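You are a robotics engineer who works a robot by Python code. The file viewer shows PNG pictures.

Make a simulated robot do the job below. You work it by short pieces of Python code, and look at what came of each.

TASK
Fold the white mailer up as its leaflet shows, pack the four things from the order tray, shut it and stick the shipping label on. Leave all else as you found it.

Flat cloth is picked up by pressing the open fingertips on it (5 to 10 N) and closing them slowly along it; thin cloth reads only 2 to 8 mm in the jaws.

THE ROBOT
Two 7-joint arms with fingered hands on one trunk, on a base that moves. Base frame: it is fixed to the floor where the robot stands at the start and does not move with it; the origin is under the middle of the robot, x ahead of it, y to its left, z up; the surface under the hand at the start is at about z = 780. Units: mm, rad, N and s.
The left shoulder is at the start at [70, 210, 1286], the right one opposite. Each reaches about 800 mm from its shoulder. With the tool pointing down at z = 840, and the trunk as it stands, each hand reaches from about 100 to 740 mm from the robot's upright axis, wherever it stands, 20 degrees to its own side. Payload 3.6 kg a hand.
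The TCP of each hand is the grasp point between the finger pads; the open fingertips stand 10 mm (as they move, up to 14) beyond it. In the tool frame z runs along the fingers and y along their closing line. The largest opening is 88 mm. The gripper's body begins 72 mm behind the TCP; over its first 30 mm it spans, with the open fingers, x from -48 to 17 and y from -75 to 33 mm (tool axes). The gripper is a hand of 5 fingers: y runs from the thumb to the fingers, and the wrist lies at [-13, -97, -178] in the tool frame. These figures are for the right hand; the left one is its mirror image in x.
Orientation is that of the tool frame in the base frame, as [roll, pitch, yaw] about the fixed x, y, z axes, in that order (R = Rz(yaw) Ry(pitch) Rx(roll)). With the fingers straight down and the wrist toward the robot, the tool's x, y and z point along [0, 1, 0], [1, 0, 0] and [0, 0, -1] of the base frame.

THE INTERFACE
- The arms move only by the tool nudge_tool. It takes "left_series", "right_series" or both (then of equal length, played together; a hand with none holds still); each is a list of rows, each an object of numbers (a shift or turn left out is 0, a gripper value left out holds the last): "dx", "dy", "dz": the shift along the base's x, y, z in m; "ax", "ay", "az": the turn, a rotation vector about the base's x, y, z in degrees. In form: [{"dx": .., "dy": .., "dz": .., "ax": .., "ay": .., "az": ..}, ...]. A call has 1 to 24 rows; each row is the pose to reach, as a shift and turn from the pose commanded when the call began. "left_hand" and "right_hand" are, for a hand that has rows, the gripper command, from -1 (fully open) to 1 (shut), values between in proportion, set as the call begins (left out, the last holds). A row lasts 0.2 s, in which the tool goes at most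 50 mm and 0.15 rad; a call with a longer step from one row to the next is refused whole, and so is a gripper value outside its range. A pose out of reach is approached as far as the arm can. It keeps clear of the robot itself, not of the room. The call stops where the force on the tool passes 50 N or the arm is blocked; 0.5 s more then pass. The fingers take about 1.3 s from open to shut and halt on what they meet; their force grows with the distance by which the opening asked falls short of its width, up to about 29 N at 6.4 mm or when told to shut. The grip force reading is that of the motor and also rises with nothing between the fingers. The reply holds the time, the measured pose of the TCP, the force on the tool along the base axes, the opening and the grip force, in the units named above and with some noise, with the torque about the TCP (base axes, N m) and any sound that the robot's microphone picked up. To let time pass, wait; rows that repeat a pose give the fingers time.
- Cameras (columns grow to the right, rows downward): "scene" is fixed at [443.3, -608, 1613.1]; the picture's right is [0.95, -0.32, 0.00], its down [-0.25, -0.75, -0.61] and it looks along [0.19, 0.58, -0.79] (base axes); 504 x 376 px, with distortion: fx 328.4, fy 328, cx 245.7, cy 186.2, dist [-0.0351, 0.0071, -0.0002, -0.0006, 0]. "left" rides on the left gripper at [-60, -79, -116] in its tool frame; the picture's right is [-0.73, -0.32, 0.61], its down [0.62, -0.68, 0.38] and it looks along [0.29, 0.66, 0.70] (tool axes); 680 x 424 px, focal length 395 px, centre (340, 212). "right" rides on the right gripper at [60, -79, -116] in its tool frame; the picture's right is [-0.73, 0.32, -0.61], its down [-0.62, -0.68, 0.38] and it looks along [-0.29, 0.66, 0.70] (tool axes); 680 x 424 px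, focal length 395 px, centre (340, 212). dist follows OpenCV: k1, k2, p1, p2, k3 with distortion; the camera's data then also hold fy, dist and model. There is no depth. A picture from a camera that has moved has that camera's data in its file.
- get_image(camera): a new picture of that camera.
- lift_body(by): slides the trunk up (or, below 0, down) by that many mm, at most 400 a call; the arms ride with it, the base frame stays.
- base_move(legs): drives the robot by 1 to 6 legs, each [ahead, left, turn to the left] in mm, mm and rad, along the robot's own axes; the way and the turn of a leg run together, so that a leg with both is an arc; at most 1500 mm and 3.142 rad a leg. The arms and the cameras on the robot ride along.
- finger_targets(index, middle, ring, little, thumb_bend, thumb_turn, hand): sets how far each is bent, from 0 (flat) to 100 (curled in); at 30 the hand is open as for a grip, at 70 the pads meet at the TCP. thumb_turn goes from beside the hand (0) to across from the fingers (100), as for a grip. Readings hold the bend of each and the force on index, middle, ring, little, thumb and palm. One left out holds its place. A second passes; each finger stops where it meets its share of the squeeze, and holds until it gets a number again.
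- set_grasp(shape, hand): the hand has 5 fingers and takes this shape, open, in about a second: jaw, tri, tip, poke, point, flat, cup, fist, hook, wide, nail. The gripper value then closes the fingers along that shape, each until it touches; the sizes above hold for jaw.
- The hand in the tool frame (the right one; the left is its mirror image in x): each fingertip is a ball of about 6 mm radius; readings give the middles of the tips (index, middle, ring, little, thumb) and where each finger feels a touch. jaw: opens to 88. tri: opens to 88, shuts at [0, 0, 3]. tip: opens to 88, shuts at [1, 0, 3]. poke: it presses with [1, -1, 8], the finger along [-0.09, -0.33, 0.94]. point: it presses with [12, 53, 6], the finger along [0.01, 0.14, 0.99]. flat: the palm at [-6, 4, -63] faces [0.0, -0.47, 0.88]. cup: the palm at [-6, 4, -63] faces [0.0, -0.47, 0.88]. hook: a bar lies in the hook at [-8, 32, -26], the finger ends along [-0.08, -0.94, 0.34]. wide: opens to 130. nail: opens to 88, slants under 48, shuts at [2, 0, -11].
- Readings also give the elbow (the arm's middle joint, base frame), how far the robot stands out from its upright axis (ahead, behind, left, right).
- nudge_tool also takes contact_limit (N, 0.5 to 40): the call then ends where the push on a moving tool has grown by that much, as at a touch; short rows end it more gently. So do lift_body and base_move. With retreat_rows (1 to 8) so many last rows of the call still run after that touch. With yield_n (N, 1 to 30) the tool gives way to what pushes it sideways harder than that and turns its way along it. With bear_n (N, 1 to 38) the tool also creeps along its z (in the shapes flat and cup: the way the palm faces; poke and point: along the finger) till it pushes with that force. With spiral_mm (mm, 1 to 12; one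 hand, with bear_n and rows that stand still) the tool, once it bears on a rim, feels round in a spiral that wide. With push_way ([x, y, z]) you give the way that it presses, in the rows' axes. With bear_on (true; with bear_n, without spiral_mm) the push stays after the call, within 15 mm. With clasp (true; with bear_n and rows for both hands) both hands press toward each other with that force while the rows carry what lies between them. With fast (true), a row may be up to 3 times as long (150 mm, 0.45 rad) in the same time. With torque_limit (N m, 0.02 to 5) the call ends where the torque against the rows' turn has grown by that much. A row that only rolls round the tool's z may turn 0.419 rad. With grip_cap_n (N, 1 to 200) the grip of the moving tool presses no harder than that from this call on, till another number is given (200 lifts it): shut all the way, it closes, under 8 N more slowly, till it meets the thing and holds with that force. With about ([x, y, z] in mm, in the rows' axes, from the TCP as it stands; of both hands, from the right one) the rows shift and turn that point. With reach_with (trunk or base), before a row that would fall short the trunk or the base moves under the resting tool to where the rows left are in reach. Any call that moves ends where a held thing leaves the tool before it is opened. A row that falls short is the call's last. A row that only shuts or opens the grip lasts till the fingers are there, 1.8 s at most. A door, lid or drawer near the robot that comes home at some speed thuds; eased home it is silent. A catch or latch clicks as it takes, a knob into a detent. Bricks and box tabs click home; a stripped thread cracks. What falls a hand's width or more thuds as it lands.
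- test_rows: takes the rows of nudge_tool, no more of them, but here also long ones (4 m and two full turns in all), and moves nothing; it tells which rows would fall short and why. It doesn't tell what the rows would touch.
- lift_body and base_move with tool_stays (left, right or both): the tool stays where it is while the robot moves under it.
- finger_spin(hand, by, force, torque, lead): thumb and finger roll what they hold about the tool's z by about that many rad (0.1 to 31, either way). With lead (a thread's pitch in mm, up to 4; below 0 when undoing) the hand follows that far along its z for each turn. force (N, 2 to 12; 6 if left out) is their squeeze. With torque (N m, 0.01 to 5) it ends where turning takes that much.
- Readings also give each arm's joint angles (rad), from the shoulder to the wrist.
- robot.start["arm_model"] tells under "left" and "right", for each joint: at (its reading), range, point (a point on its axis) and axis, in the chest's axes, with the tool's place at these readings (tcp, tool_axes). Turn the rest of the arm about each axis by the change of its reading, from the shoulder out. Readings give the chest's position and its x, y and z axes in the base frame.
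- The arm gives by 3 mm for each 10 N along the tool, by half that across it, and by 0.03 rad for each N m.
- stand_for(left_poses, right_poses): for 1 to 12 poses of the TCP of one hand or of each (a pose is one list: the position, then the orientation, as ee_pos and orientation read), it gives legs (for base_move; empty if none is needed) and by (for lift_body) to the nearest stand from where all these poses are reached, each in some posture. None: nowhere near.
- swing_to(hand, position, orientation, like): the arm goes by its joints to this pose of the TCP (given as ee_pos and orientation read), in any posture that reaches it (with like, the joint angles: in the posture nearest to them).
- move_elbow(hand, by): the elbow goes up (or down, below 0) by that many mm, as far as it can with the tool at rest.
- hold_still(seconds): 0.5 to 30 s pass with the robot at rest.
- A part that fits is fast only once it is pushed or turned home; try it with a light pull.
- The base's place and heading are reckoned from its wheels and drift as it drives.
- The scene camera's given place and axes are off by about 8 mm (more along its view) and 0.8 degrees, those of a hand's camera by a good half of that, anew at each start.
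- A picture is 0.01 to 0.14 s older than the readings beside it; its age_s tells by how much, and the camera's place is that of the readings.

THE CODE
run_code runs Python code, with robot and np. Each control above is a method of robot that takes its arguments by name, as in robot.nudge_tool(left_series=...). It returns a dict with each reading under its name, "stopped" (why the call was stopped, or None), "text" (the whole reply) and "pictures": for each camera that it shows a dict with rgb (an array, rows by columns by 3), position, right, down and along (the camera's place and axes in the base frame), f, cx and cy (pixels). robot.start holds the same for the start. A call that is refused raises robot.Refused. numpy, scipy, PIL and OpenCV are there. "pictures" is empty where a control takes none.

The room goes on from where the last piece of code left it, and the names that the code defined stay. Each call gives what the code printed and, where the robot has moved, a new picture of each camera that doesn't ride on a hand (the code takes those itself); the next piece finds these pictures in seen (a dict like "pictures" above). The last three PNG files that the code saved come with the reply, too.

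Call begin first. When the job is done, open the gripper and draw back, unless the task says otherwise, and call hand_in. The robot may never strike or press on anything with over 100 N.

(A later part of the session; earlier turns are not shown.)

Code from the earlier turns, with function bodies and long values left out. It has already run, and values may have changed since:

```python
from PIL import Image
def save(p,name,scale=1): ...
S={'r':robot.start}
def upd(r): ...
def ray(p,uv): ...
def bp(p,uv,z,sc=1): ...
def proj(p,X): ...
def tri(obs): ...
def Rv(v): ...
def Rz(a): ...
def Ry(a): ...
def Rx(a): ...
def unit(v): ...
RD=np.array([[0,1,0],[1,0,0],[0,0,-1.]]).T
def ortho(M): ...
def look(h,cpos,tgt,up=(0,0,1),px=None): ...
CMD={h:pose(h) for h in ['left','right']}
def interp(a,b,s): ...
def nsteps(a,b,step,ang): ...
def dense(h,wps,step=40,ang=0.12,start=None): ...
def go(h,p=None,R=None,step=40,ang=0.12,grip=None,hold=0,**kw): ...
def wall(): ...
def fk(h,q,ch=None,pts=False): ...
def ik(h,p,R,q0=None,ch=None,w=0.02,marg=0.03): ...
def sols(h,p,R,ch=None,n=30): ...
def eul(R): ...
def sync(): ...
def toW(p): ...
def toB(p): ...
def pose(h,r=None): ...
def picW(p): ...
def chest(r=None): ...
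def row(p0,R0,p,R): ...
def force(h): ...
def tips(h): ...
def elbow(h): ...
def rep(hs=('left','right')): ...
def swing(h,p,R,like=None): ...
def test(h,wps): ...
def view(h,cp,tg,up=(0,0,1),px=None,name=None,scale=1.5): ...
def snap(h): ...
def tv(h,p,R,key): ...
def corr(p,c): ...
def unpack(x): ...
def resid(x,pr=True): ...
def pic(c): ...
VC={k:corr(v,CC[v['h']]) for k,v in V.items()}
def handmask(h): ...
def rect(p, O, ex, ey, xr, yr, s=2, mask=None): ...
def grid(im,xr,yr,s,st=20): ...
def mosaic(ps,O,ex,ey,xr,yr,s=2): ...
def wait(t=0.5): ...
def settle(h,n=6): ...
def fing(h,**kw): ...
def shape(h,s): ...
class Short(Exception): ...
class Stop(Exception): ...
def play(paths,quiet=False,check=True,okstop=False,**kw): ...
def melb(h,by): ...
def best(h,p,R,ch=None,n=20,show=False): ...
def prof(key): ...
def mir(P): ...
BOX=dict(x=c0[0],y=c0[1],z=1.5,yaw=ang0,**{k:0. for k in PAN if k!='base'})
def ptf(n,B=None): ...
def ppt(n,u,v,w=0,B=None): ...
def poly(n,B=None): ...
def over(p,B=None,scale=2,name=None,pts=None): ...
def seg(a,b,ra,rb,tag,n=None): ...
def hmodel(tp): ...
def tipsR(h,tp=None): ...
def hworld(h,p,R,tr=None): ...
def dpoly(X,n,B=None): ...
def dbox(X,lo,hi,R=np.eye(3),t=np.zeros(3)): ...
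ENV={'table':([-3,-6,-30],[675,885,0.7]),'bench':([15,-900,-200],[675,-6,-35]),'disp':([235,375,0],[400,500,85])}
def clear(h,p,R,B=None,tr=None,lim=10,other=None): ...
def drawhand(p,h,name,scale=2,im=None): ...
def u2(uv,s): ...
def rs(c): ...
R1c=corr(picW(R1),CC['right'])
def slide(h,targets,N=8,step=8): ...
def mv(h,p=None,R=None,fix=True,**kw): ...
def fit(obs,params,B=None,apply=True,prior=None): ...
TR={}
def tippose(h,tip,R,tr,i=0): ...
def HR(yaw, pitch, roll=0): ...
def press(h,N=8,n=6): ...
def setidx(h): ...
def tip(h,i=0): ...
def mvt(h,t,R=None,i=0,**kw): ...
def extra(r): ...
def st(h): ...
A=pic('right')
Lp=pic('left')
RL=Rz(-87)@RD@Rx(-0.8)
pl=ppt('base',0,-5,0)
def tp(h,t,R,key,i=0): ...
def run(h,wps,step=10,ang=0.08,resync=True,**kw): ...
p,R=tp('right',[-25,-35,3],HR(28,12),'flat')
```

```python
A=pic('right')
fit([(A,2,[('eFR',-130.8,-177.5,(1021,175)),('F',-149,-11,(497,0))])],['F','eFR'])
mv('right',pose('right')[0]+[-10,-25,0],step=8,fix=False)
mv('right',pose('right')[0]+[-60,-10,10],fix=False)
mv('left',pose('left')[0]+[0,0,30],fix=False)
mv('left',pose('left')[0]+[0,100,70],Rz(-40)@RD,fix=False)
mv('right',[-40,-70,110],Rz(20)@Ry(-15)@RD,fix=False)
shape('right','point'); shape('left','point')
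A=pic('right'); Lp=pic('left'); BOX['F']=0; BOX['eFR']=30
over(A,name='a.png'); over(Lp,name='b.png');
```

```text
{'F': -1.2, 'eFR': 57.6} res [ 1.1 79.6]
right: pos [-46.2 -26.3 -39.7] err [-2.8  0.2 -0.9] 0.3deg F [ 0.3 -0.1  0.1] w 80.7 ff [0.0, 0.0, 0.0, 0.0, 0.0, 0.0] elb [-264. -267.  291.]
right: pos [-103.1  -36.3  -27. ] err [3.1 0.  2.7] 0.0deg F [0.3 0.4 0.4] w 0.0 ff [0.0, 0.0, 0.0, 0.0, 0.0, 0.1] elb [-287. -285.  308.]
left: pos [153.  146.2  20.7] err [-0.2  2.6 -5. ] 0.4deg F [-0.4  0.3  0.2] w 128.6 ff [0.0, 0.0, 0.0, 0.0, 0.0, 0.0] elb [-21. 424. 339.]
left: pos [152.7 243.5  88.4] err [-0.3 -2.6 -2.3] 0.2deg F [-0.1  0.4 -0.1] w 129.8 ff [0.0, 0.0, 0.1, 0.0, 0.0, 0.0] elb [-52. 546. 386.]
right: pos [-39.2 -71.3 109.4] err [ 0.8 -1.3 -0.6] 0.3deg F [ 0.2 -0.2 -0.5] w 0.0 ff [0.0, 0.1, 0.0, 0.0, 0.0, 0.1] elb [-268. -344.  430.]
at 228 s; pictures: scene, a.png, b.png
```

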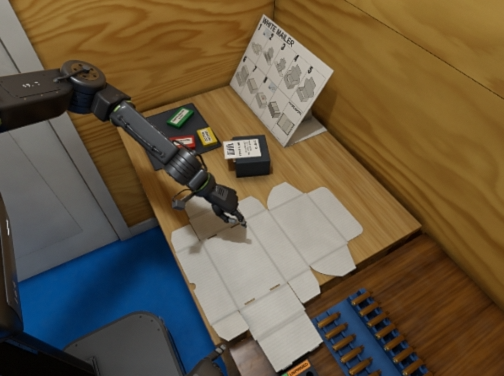

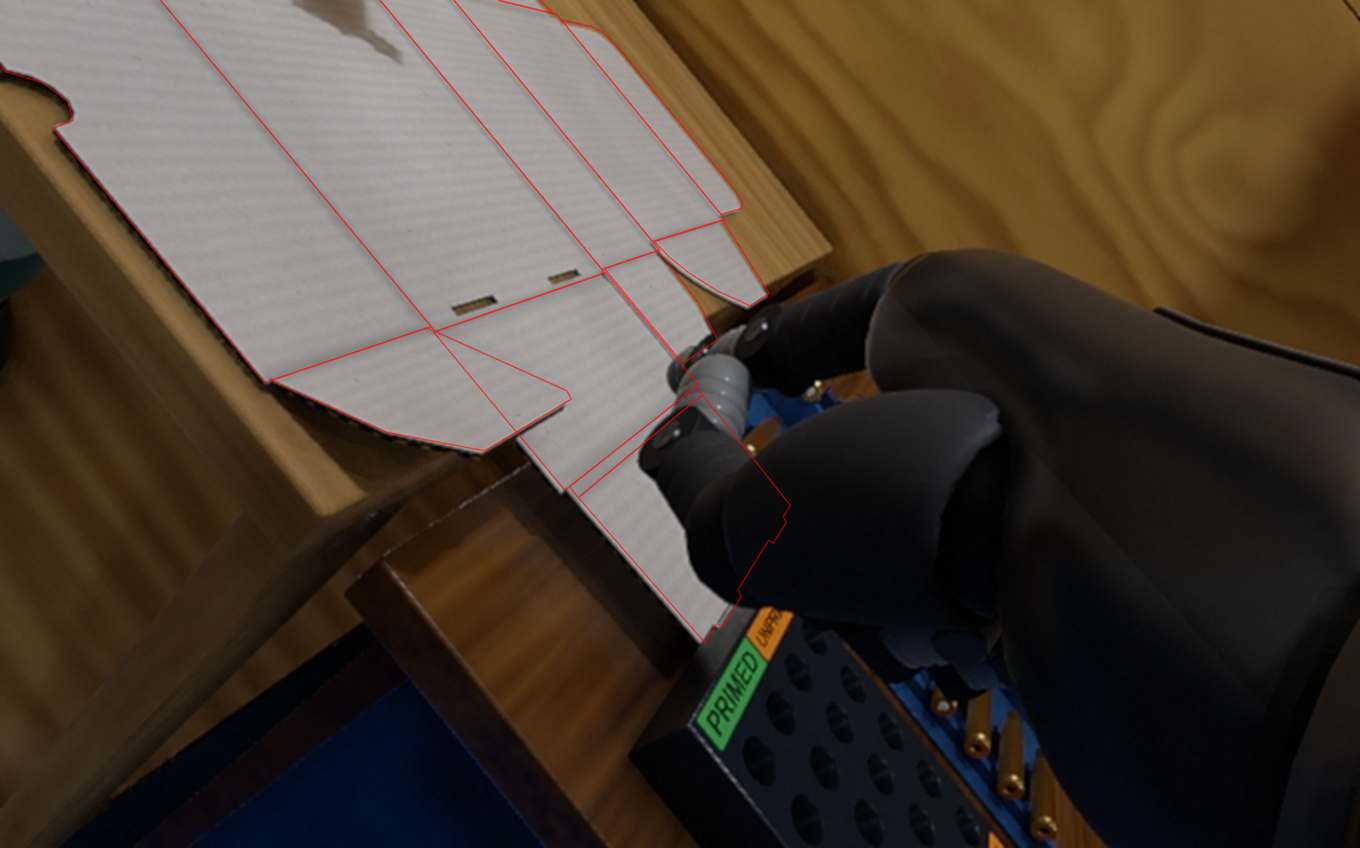

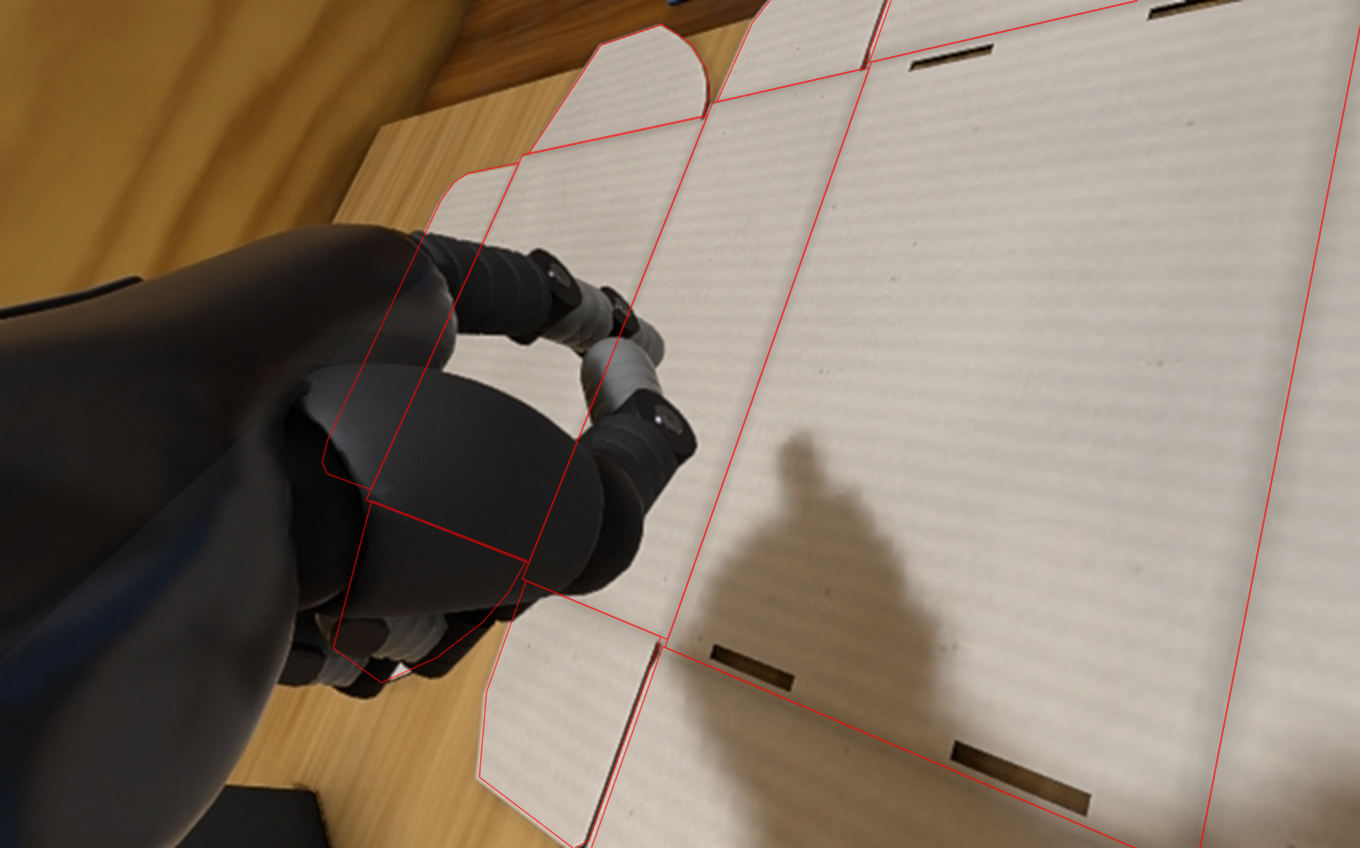

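```python
fit([(A,2,[('base',-37.7,-106.7,(474,305)),('base',37.7,-106.7,(564,275)),('F',-149,-110,(266,380)),('F',-149,-11,(55,129)),('eFR',-130.8,-177.5,(484,450)),('IR',-66,-274,(700,640))]),(Lp,2,[('base',37.7,106.7,(752,668)),('base',-37.7,106.7,(1020,778)),('base',37.7,-106.7,(951,57)),('wR',259.5,-171,(600,45))])],['x','y','yaw','eFR'])
print('rack',bp(VC['l2'],(1029,94),-24,2),bp(R1c,(170,122),-24,1.5),bp(R1c,(463,145),-24,1.5))
tl=ppt('IL',69+14,212); tr_=ppt('IR',69+12,-198); print(tl,tr_)
RLp=Rz(-15)@RD; RRp=Rz(15)@RD
for h,t,R in (('left',tl+[0,0,7],RLp),('right',tr_+[0,0,-2],RRp)):
    p,R=tp(h,t,R,'point'); print(clear(h,p,R,lim=14))
    mv(h,p+[0,0,70],R); mv(h,p+[0,0,16],R); print(tip(h))
over(pic('right'),name='a.png'); over(pic('left'),name='b.png');
```

```text
{'x': 153.3, 'y': 151.5, 'yaw': 0.8, 'eFR': 29.3} res [2.5 1.5 1.  1.9 0.1 1.9 1.2 2.  0.4 1. ]
rack [406.6 -70.1 -24. ] [281.9 -63.4 -24. ] [ 232.2 -375.1  -24. ]
[233.5 364.6   2.5] [236.9 -45.4   2.5]
{'PL': ('indexT', 13.5), 'IL': ('indexT', 8.5), 'table': ('indexT', 1.7), 'disp': ('index2', 3.1)}
left: pos [185.1 389.2  80.8] err [-0.3 -0.5  0.9] 0.3deg F [-0.  -0.2  0.7] w 0.2 ff [0.0, 0.1, 0.1, 0.0, 0.0, 0.0] elb [-105.  599.  390.]
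left: pos [186.  389.3  26.6] err [ 0.6 -0.4  0.7] 0.2deg F [-0.6  0.5 -1.2] w 0.2 ff [0.1, 0.0, 0.0, 0.0, 0.0, 0.1] elb [-95. 582. 362.]
[233.3 363.6  26.3]
{'SR': ('indexT', 3.7), 'PR': ('index2', 3.0), 'IR': ('index2', 2.5), 'rack': ('index2', 12.2)}
right: pos [191.  -70.5  70.3] err [ 2.2  0.  -0.6] 0.1deg F [-0.4 -0.8  0.4] w 0.0 ff [0.0, 0.0, 0.0, 0.0, 0.1, 0.0] elb [-114. -264.  372.]
right: pos [190.2 -70.8  16.5] err [ 1.4 -0.3 -0.4] 0.1deg F [ 0.4 -0.8 -0.3] w 0.0 ff [0.0, 0.0, 0.0, 0.0, 0.0, 0.0] elb [-111. -245.  350.]
[235.9 -47.4  13.7]
at 238 s; pictures: scene, a.png, b.png
```

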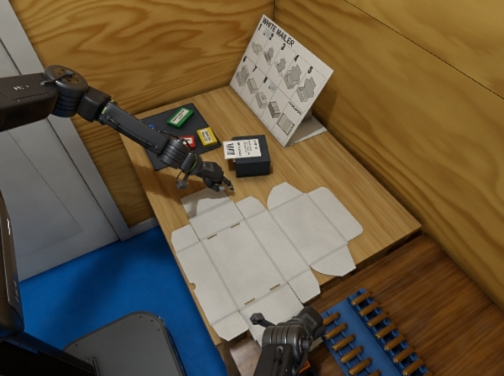

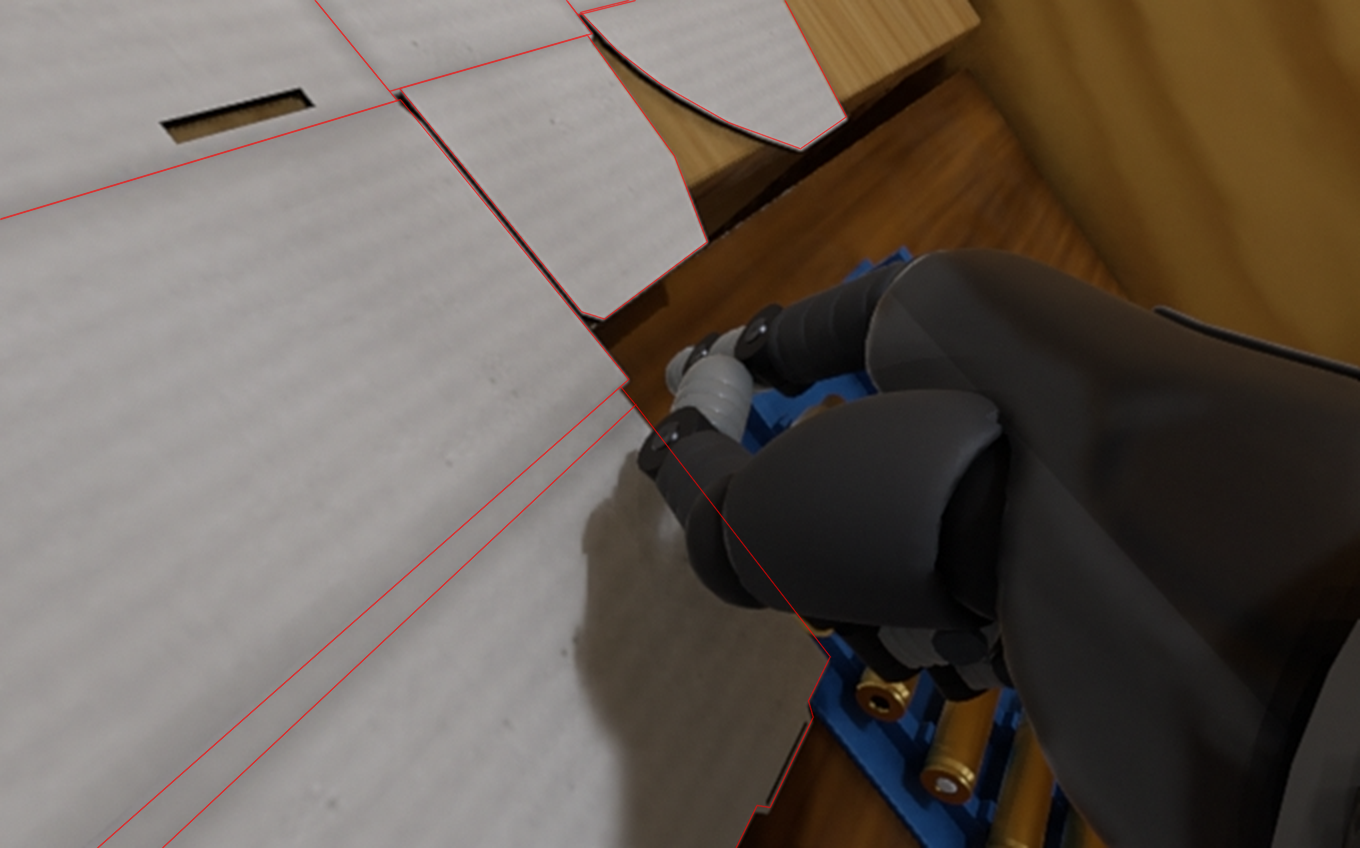

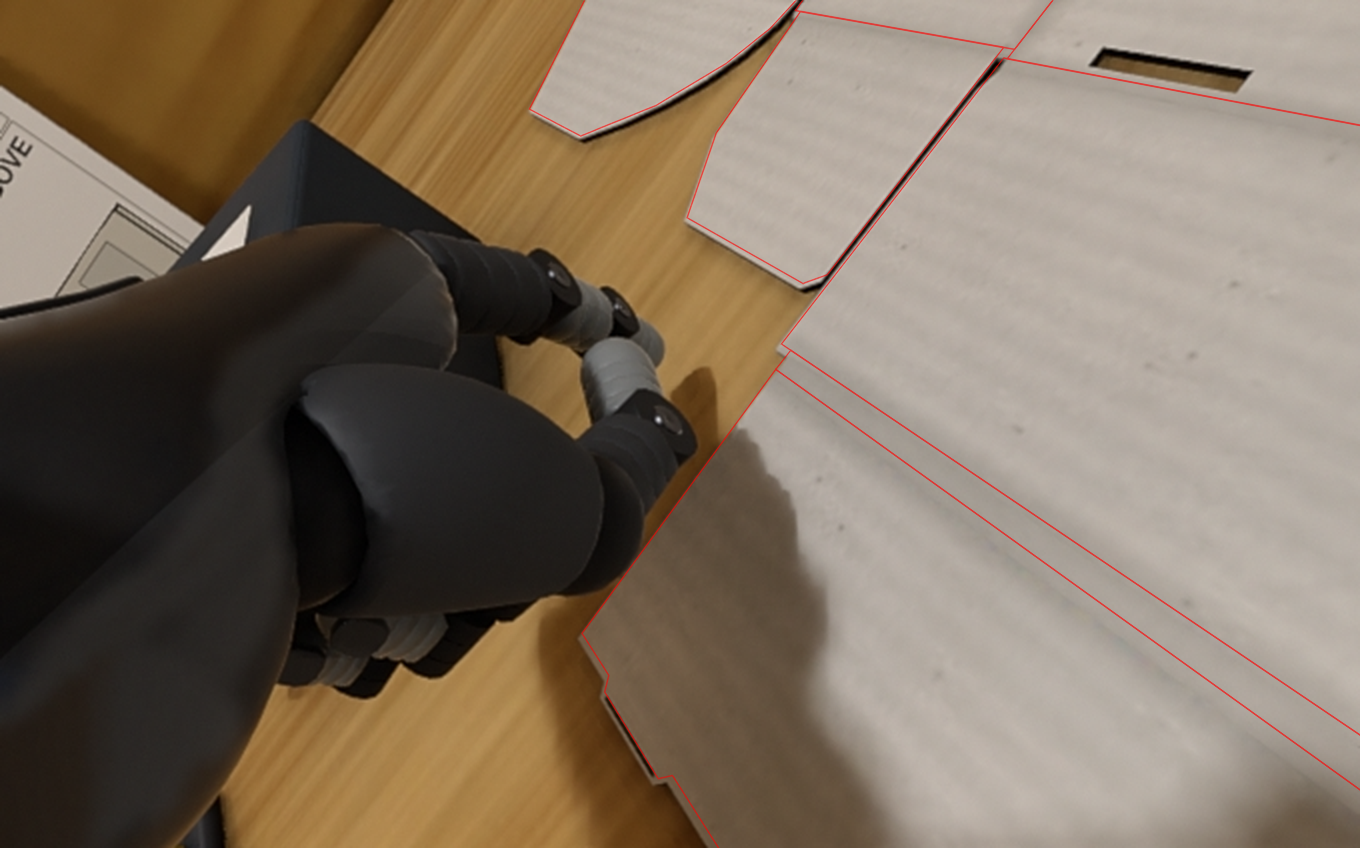

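```python
mv('right',pose('right')[0]+[0,0,-14],step=7)
mv('left',pose('left')[0]+[0,0,-12],fix=False)
mv('left',pose('left')[0]+[0,0,-12],step=2,contact_limit=2,okstop=True,fix=False); st('left')
def both(wl,wr,step=10,ang=0.08,resync=True,**kw):
    if resync: sync()
    a={'left':CMD['left'],'right':CMD['right']}; out={'left':[],'right':[]}
    for l,r_ in zip(wl,wr):
        b={'left':l,'right':r_}
        b={h:(np.array(b[h][0],float),a[h][1] if b[h][1] is None else b[h][1]) for h in b}
        n=max(nsteps(a[h],b[h],step,ang) for h in b)
        for h in b: out[h]+=[interp(a[h],b[h],(k+1)/n) for k in range(n)]
        a=b
    r=play(out,**kw); rep(); return r
sync(); a,b=CMD['left'][0],CMD['right'][0]
both([(a+[-9,0,-0.5],None),(a+[-30,5,-0.5],None)],[(b+[-6,0,0],None),(b+[-63,6,0],None)],step=4)
BOX.update(x=114,y=158,yaw=-4.2)
A=pic('right'); Lp=pic('left'); over(A,name='a.png'); over(Lp,name='b.png');
```

```text
right: pos [190.5 -71.1   2.3] err [ 0.3 -0.3 -0.2] 0.0deg F [-1.3 -0.1  0.1] w 0.0 ff [0.0, 0.0, 0.0, 0.1, 0.1, 0.0] elb [-110. -239.  340.]
left: pos [184.5 389.2  14.1] err [-1.7 -0.2 -0.6] 0.0deg F [-1.  -0.2 -0.1] w 0.2 ff [0.1, 0.0, 0.0, 0.0, 0.2, 0.0] elb [-98. 581. 356.]
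  >> stopped in row 6 (left hand): the force on the tool changed by as much as was asked; the commanded pose now lies on the row's line, as far along as the tool got
STOPPED: stopped in row 6 (left hand): the force on the tool changed by as much as was asked; the commanded pose now lies on the row's line, as far along as the tool got
left: pos [187.1 390.    3.5] err [0. 0. 0.] 0.0deg F [ 0.3 -1.3  0.6] w 0.2 ff [1.2, 0.0, 0.1, 0.1, 0.0, 0.0] elb [-97. 574. 352.]
   tips [234.3 364.3   3.3] ff [1.2, 0.0, 0.1, 0.1, 0.0, 0.0] touch [[-12.2, 52.8, 3.4], None, None, None, None] mean 
left: pos [158.8 393.8   3.5] err [ 1.7 -1.2  0.5] 0.3deg F [ 1.7 -0.   2.6] w 0.2 ff [2.7, 0.0, 0.1, 0.0, 0.0, 0.1] elb [-117.  587.  349.]
right: pos [127.3 -65.5   1.7] err [-0.4 -0.6 -0.6] 0.0deg F [-0.2  0.1 -0.4] w 0.0 ff [0.0, 0.0, 0.1, 0.0, 0.0, 0.0] elb [-152. -266.  336.]
at 246 s; pictures: scene, a.png, b.png
```

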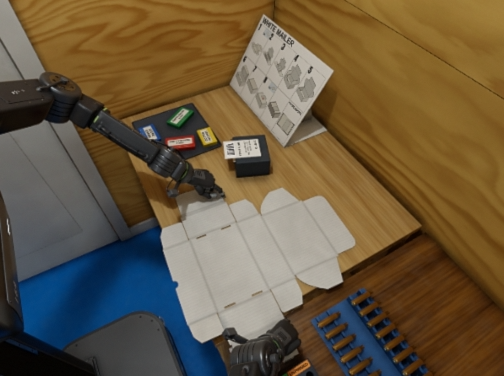

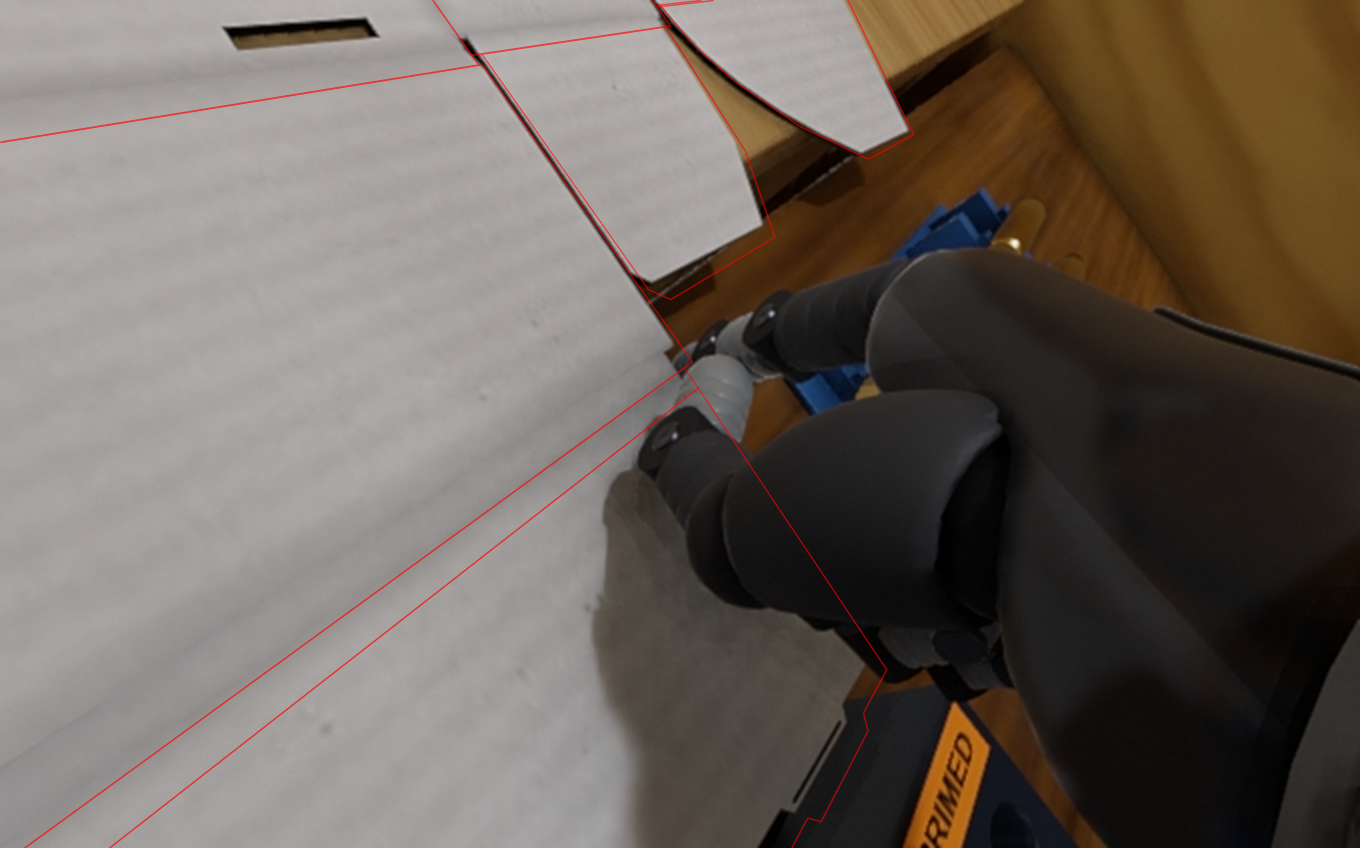

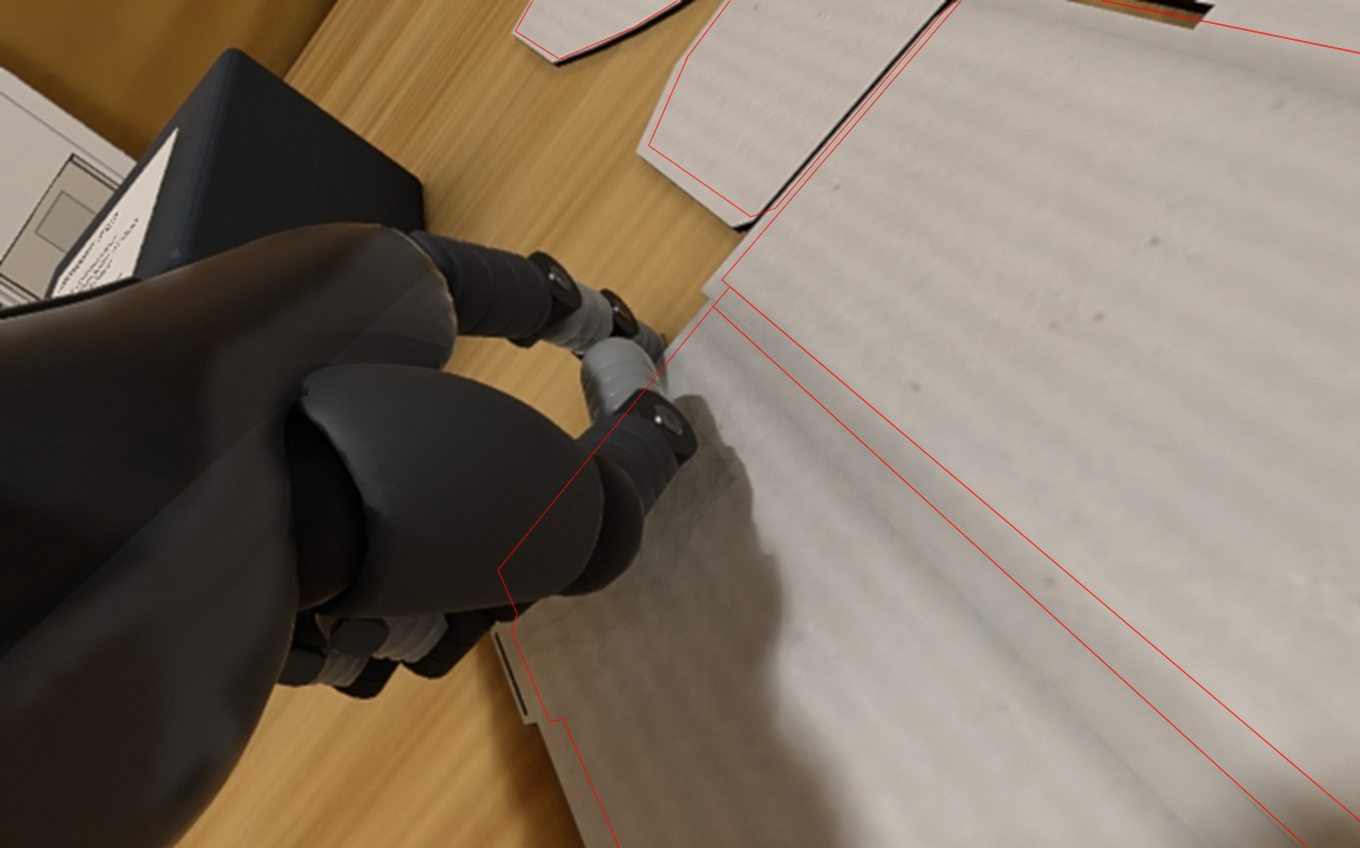

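```python
BOX['z']=2.0; ENV['table']=([-5,-5,-28],[675,885,1.2])
fit([(A,2,[('base',37.7,-106.7,(301,34)),('eBR',131.5,-177.5,(763,224)),('wR',211.5,-171,(862,153)),('wR',259.5,-171,(908,129)),('SR',72.5,-192,(675,347))]),(Lp,2,[('wL',211.5,171,(556,62)),('wL',259.5,171,(511,33)),('eBL',131.5,177.5,(636,151)),('SL',72.5,192,(703,291))])],['x','y','yaw'])
sync(); a,b=CMD['left'][0],CMD['right'][0]
both([(a+[6,0,2],None),(a+[6,0,70],None)],[(b+[6,0,0],None),(b+[6,0,90],None)],step=25)
shape('left','wide')
RL=Rz(BOX['yaw']-87)@RD@Rx(-0.8)
pl=ppt('base',0,-5,0); pl[2]=5
mv('left',pl+[0,40,70],RL,fix=False); mv('left',pl,RL); press('left',14); print(tips('left'))
shape('right','flat')
p,R=tp('right',[-70,90,90],HR(15,20),'flat',1); mv('right',p,R)
over(pic('right'),name='a.png'); over(pic('scene'),name='b.png',scale=3);
```

```text
{'x': 115.0, 'y': 163.8, 'yaw': -5.0} res [3.  2.  1.1 1.2 1.5 2.4 0.8 1.7 1.1]
left: pos [164.  394.1  72.6] err [-0.8  0.3 -0.9] 0.3deg F [ 0.2 -0.1  1.5] w 80.4 ff [0.0, 0.1, 0.0, 0.1, 0.0, 0.0] elb [-118.  611.  385.]
right: pos [131.5 -66.9  90.8] err [-1.8 -1.4 -0.9] 0.1deg F [ 0.4 -0.7 -0.2] w 80.5 ff [0.0, 0.0, 0.0, 0.0, 0.1, 0.1] elb [-154. -294.  379.]
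left: pos [115.6 197.1  75.7] err [ 1.  -1.8  0.7] 0.4deg F [-0.3 -0.1 -0.1] w 129.0 ff [0.0, 0.0, 0.1, 0.1, 0.0, 0.1] elb [-22. 504. 395.]
left: pos [114.  158.7   4.9] err [-0.6 -0.1 -0.1] 0.5deg F [ 0.9 -0.3 -0.8] w 129.0 ff [0.0, 0.0, 0.0, 0.1, 0.1, 0.0] elb [-27. 453. 344.]
left: pos [113.3 157.6  -5.2] err [0. 0. 0.] 0.0deg F [-0.4  1.6 13.2] w 129.9 ff [0.3, 6.4, 0.0, 0.0, 7.5, 0.0] elb [-30. 442. 337.]
[[106.7  87.5   8.1]
 [120.9  85.6   8.2]
 [134.5  85.5   9.9]
 [149.6  92.   26.4]
 [115.7 229.3   6.9]]
right: pos [-146.    77.8   47.9] err [ 1.7 -0.9 -1.6] 0.2deg F [-0.  1.  0.] w 80.5 ff [0.1, 0.0, 0.0, 0.0, 0.1, 0.1] elb [-297. -254.  272.]
at 261 s; pictures: scene, a.png, b.png
```

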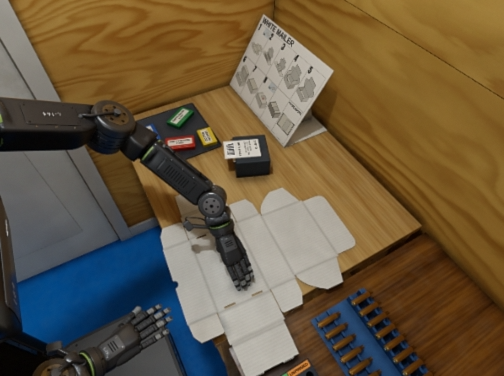

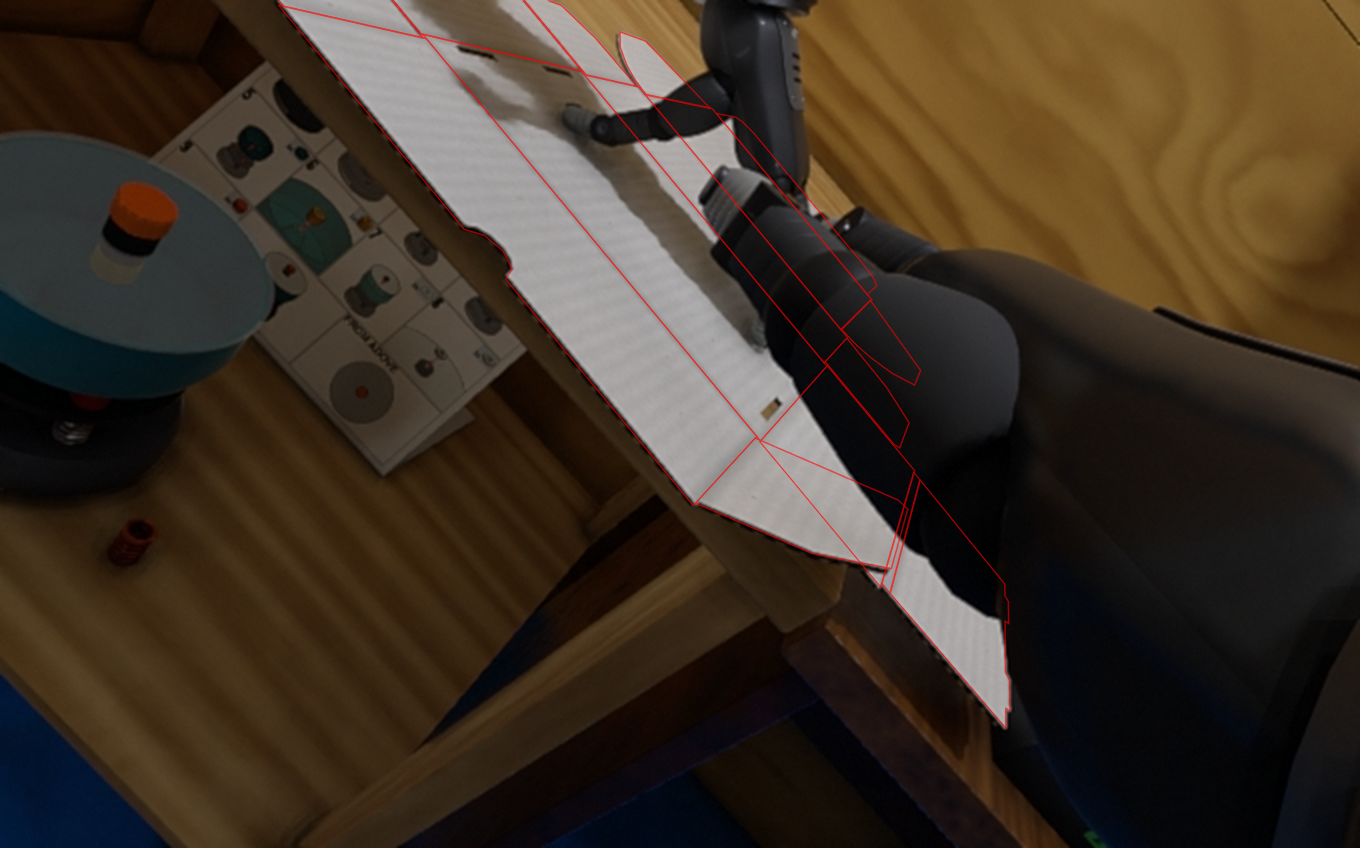

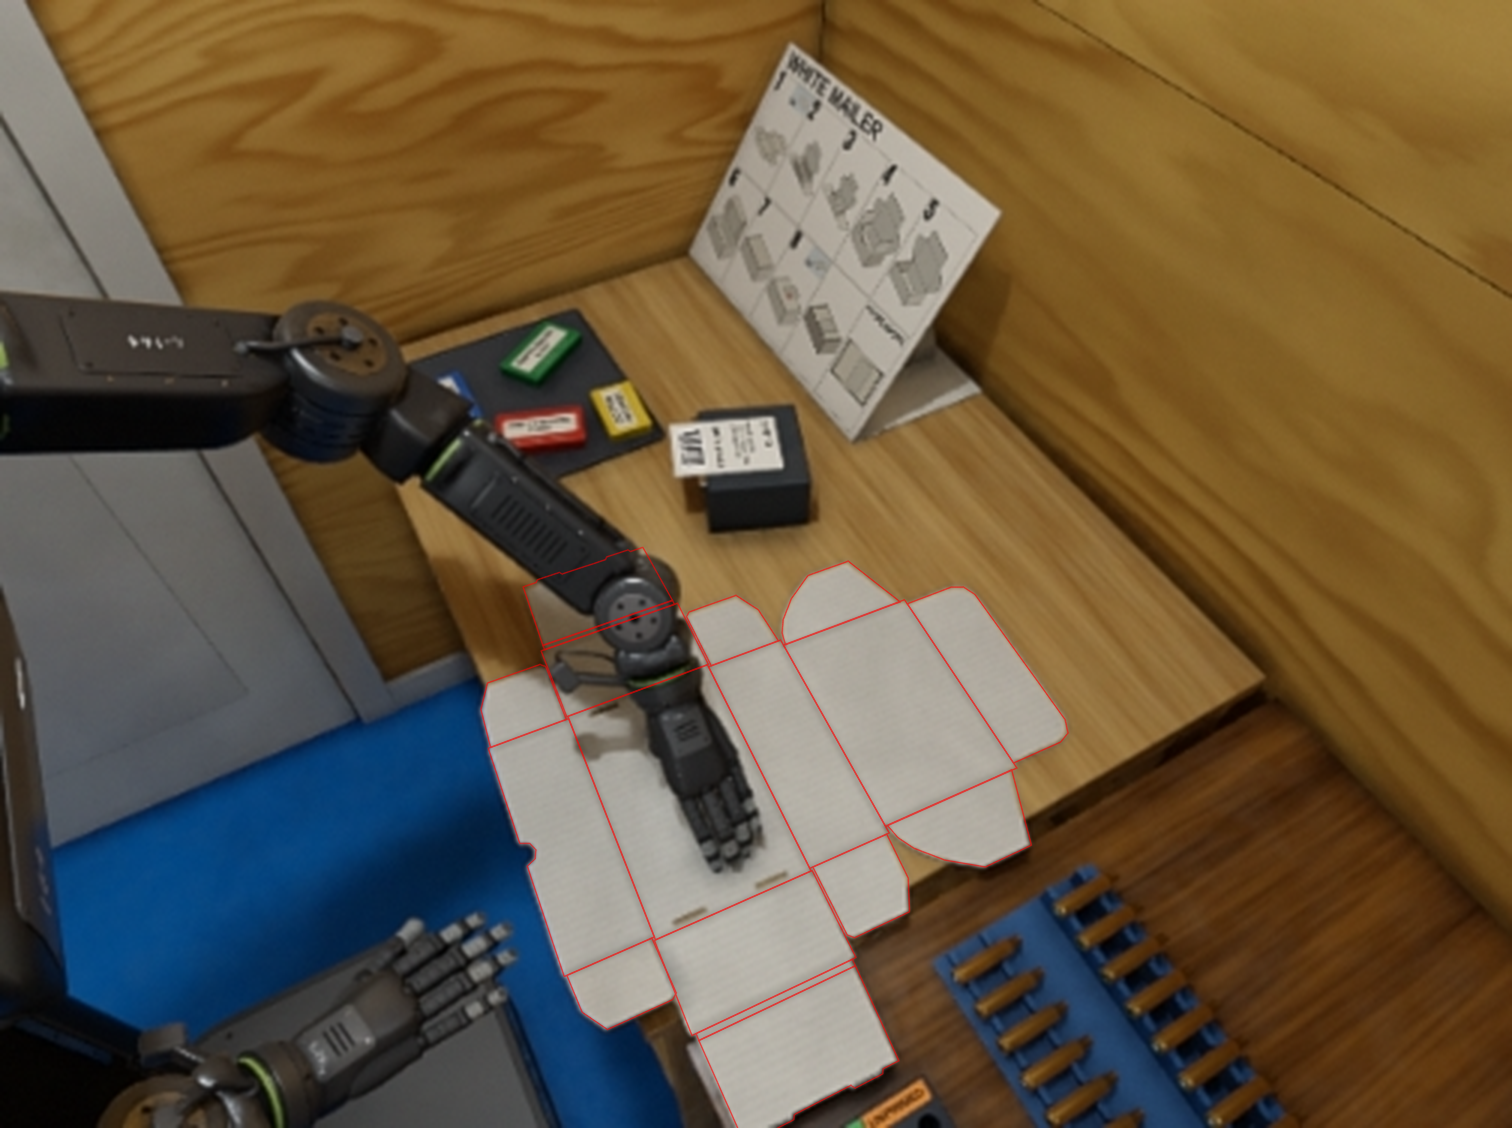

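```python
def Bw(**kw):
    b=dict(BOX); b.update(kw); return b
def arcF(th,r=58,v=-45,off=7.5):
    b=Bw(F=th); pit=np.interp(th,[0,40,90,140],[12,15,25,45])
    return tp('right',ppt('F',-71.5-r,v,-off,b),HR(BOX['yaw']+8,pit),'flat',1)
for th in (-8,0,20,45,90,120,135): print(th,clear('right',*arcF(th),B=Bw(F=max(th,0)),lim=6,other=hworld('left',*pose('left'))),clear('left',*pose('left'),B=Bw(F=max(th,0)),lim=12).get('F'))
p,R=arcF(-8)
mv('right',p+[-45,0,0],R); mv('right',p,R,step=10)
run('right',[arcF(t) for t in range(0,46,5)],step=8); wait(); st('right'); rep(['left'])
BOX['F']=45; over(pic('scene'),name='a.png',scale=3)
```

```text
-8 {'F': ('middle2', -4.8), 'table': ('middleT', 4.0)} None
0 {'F': ('ring2', -7.1), 'table': ('middleT', 5.6)} None
20 {'F': ('middle2', -4.6)} None
45 {'F': ('middleT', -2.1)} None
90 {'F': ('middleT', -1.1)} None
120 {'F': ('middleT', -0.3)} None
135 {'F': ('middleT', 0.1), 'other': ('middleT/index1', 15.3)} ('thumb1', -4.2)
right: pos [-133.2  136.1  -63.3] err [0.1 0.3 1.1] 0.3deg F [0.3 0.1 0.2] w 80.5 ff [0.0, 0.0, 0.0, 0.0, 0.0, 0.1] elb [-340. -131.  205.]
right: pos [-89.5 134.4 -64.9] err [-1.2 -1.4 -0.5] 0.2deg F [-1.1  0.3 -0.6] w 80.5 ff [0.0, 1.0, 0.0, 0.0, 0.0, 0.0] elb [-319. -127.  203.]
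right: pos [-81.3 136.8 -10.9] err [ 0.3  2.1 -2.8] 0.6deg F [-2.1  0.1 -5. ] w 80.5 ff [0.0, 4.2, 0.8, 0.0, 0.0, 0.0] elb [-321. -151.  211.]
   tips [-14.9 149.7  38.5] ff [0.1, 4.5, 0.3, 0.0, 0.0, 0.0] touch [None, [-10.8, 92.5, -14.8], [-27.8, 87.3, -24.1], None, None] mean [-2.4  0.  -4.2]
left: pos [113.7 158.5  -4.9] err [0.4 0.8 0.3] 0.5deg F [-0.6 -0.9 14.9] w 129.3 ff [0.0, 8.2, 0.1, 0.1, 6.9, 0.0] elb [-34. 443. 337.]
at 269 s; pictures: scene, a.png
```

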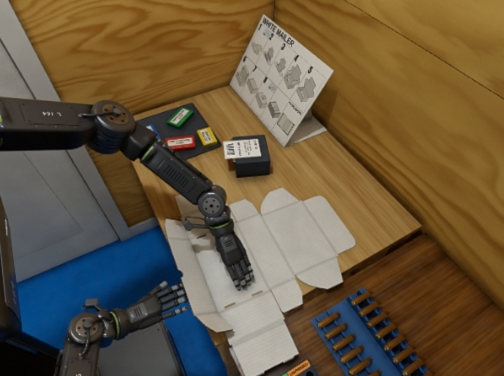

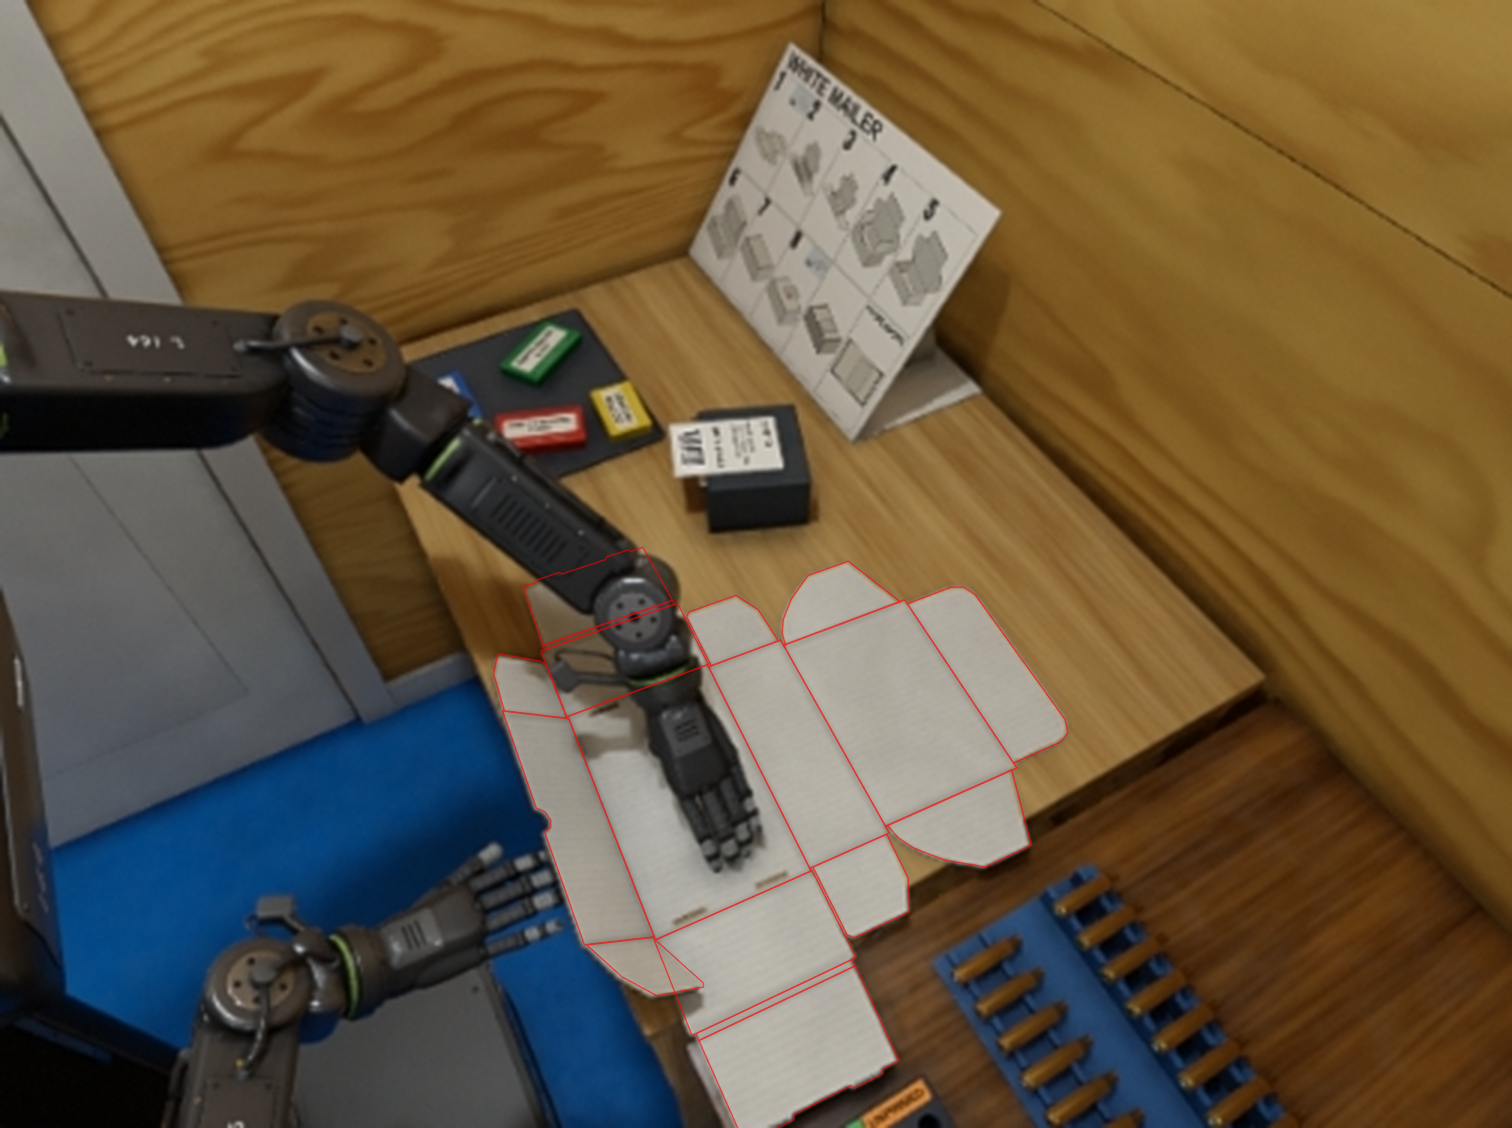

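```python
run('right',[arcF(t) for t in range(50,91,5)],step=8); wait(2); st('right')
BOX['F']=90; s1=pic('scene')
run('right',[arcF(t) for t in range(85,39,-5)],step=8); mv('right',pose('right')[0]+[-30,0,20],fix=False)
wait(2)
s2=pic('scene')
def crop(im,box,sc_): return im[int(box[1]*sc_):int(box[3]*sc_),int(box[0]*sc_):int(box[2]*sc_)]
bx=(140,180,330,376)
Image.fromarray(np.hstack([crop(over(s1,scale=4),bx,4),crop(over(s2,Bw(F=58),scale=4),bx,4)])).save('a.png')
```

```text
right: pos [-50.4 131.1  28.1] err [-1.1  0.2  1.6] 0.5deg F [-2.4  0.2 -1.3] w 80.5 ff [0.0, 4.3, 0.0, 0.0, 0.0, 0.1] elb [-307. -155.  212.]
   tips [ 22.9 144.4  67.5] ff [0.0, 3.1, 0.1, 0.0, 0.0, 0.0] touch [None, [-13.1, 97.3, -17.3], None, None, None] mean [-2.7 -0.1 -0.3]
right: pos [-81.9 133.1 -12.9] err [ 1.9 -1.9  0.7] 0.4deg F [ 0.5  0.7 -0.2] w 80.5 ff [0.0, 0.0, 0.0, 0.0, 0.0, 0.0] elb [-336. -145.  211.]
right: pos [-112.8  132.8    8.6] err [-0.8 -0.2  1.5] 0.1deg F [-0.4  0.1 -0.6] w 80.5 ff [0.0, 0.1, 0.0, 0.0, 0.1, 0.1] elb [-353. -151.  218.]
at 279 s; pictures: scene, a.png
```

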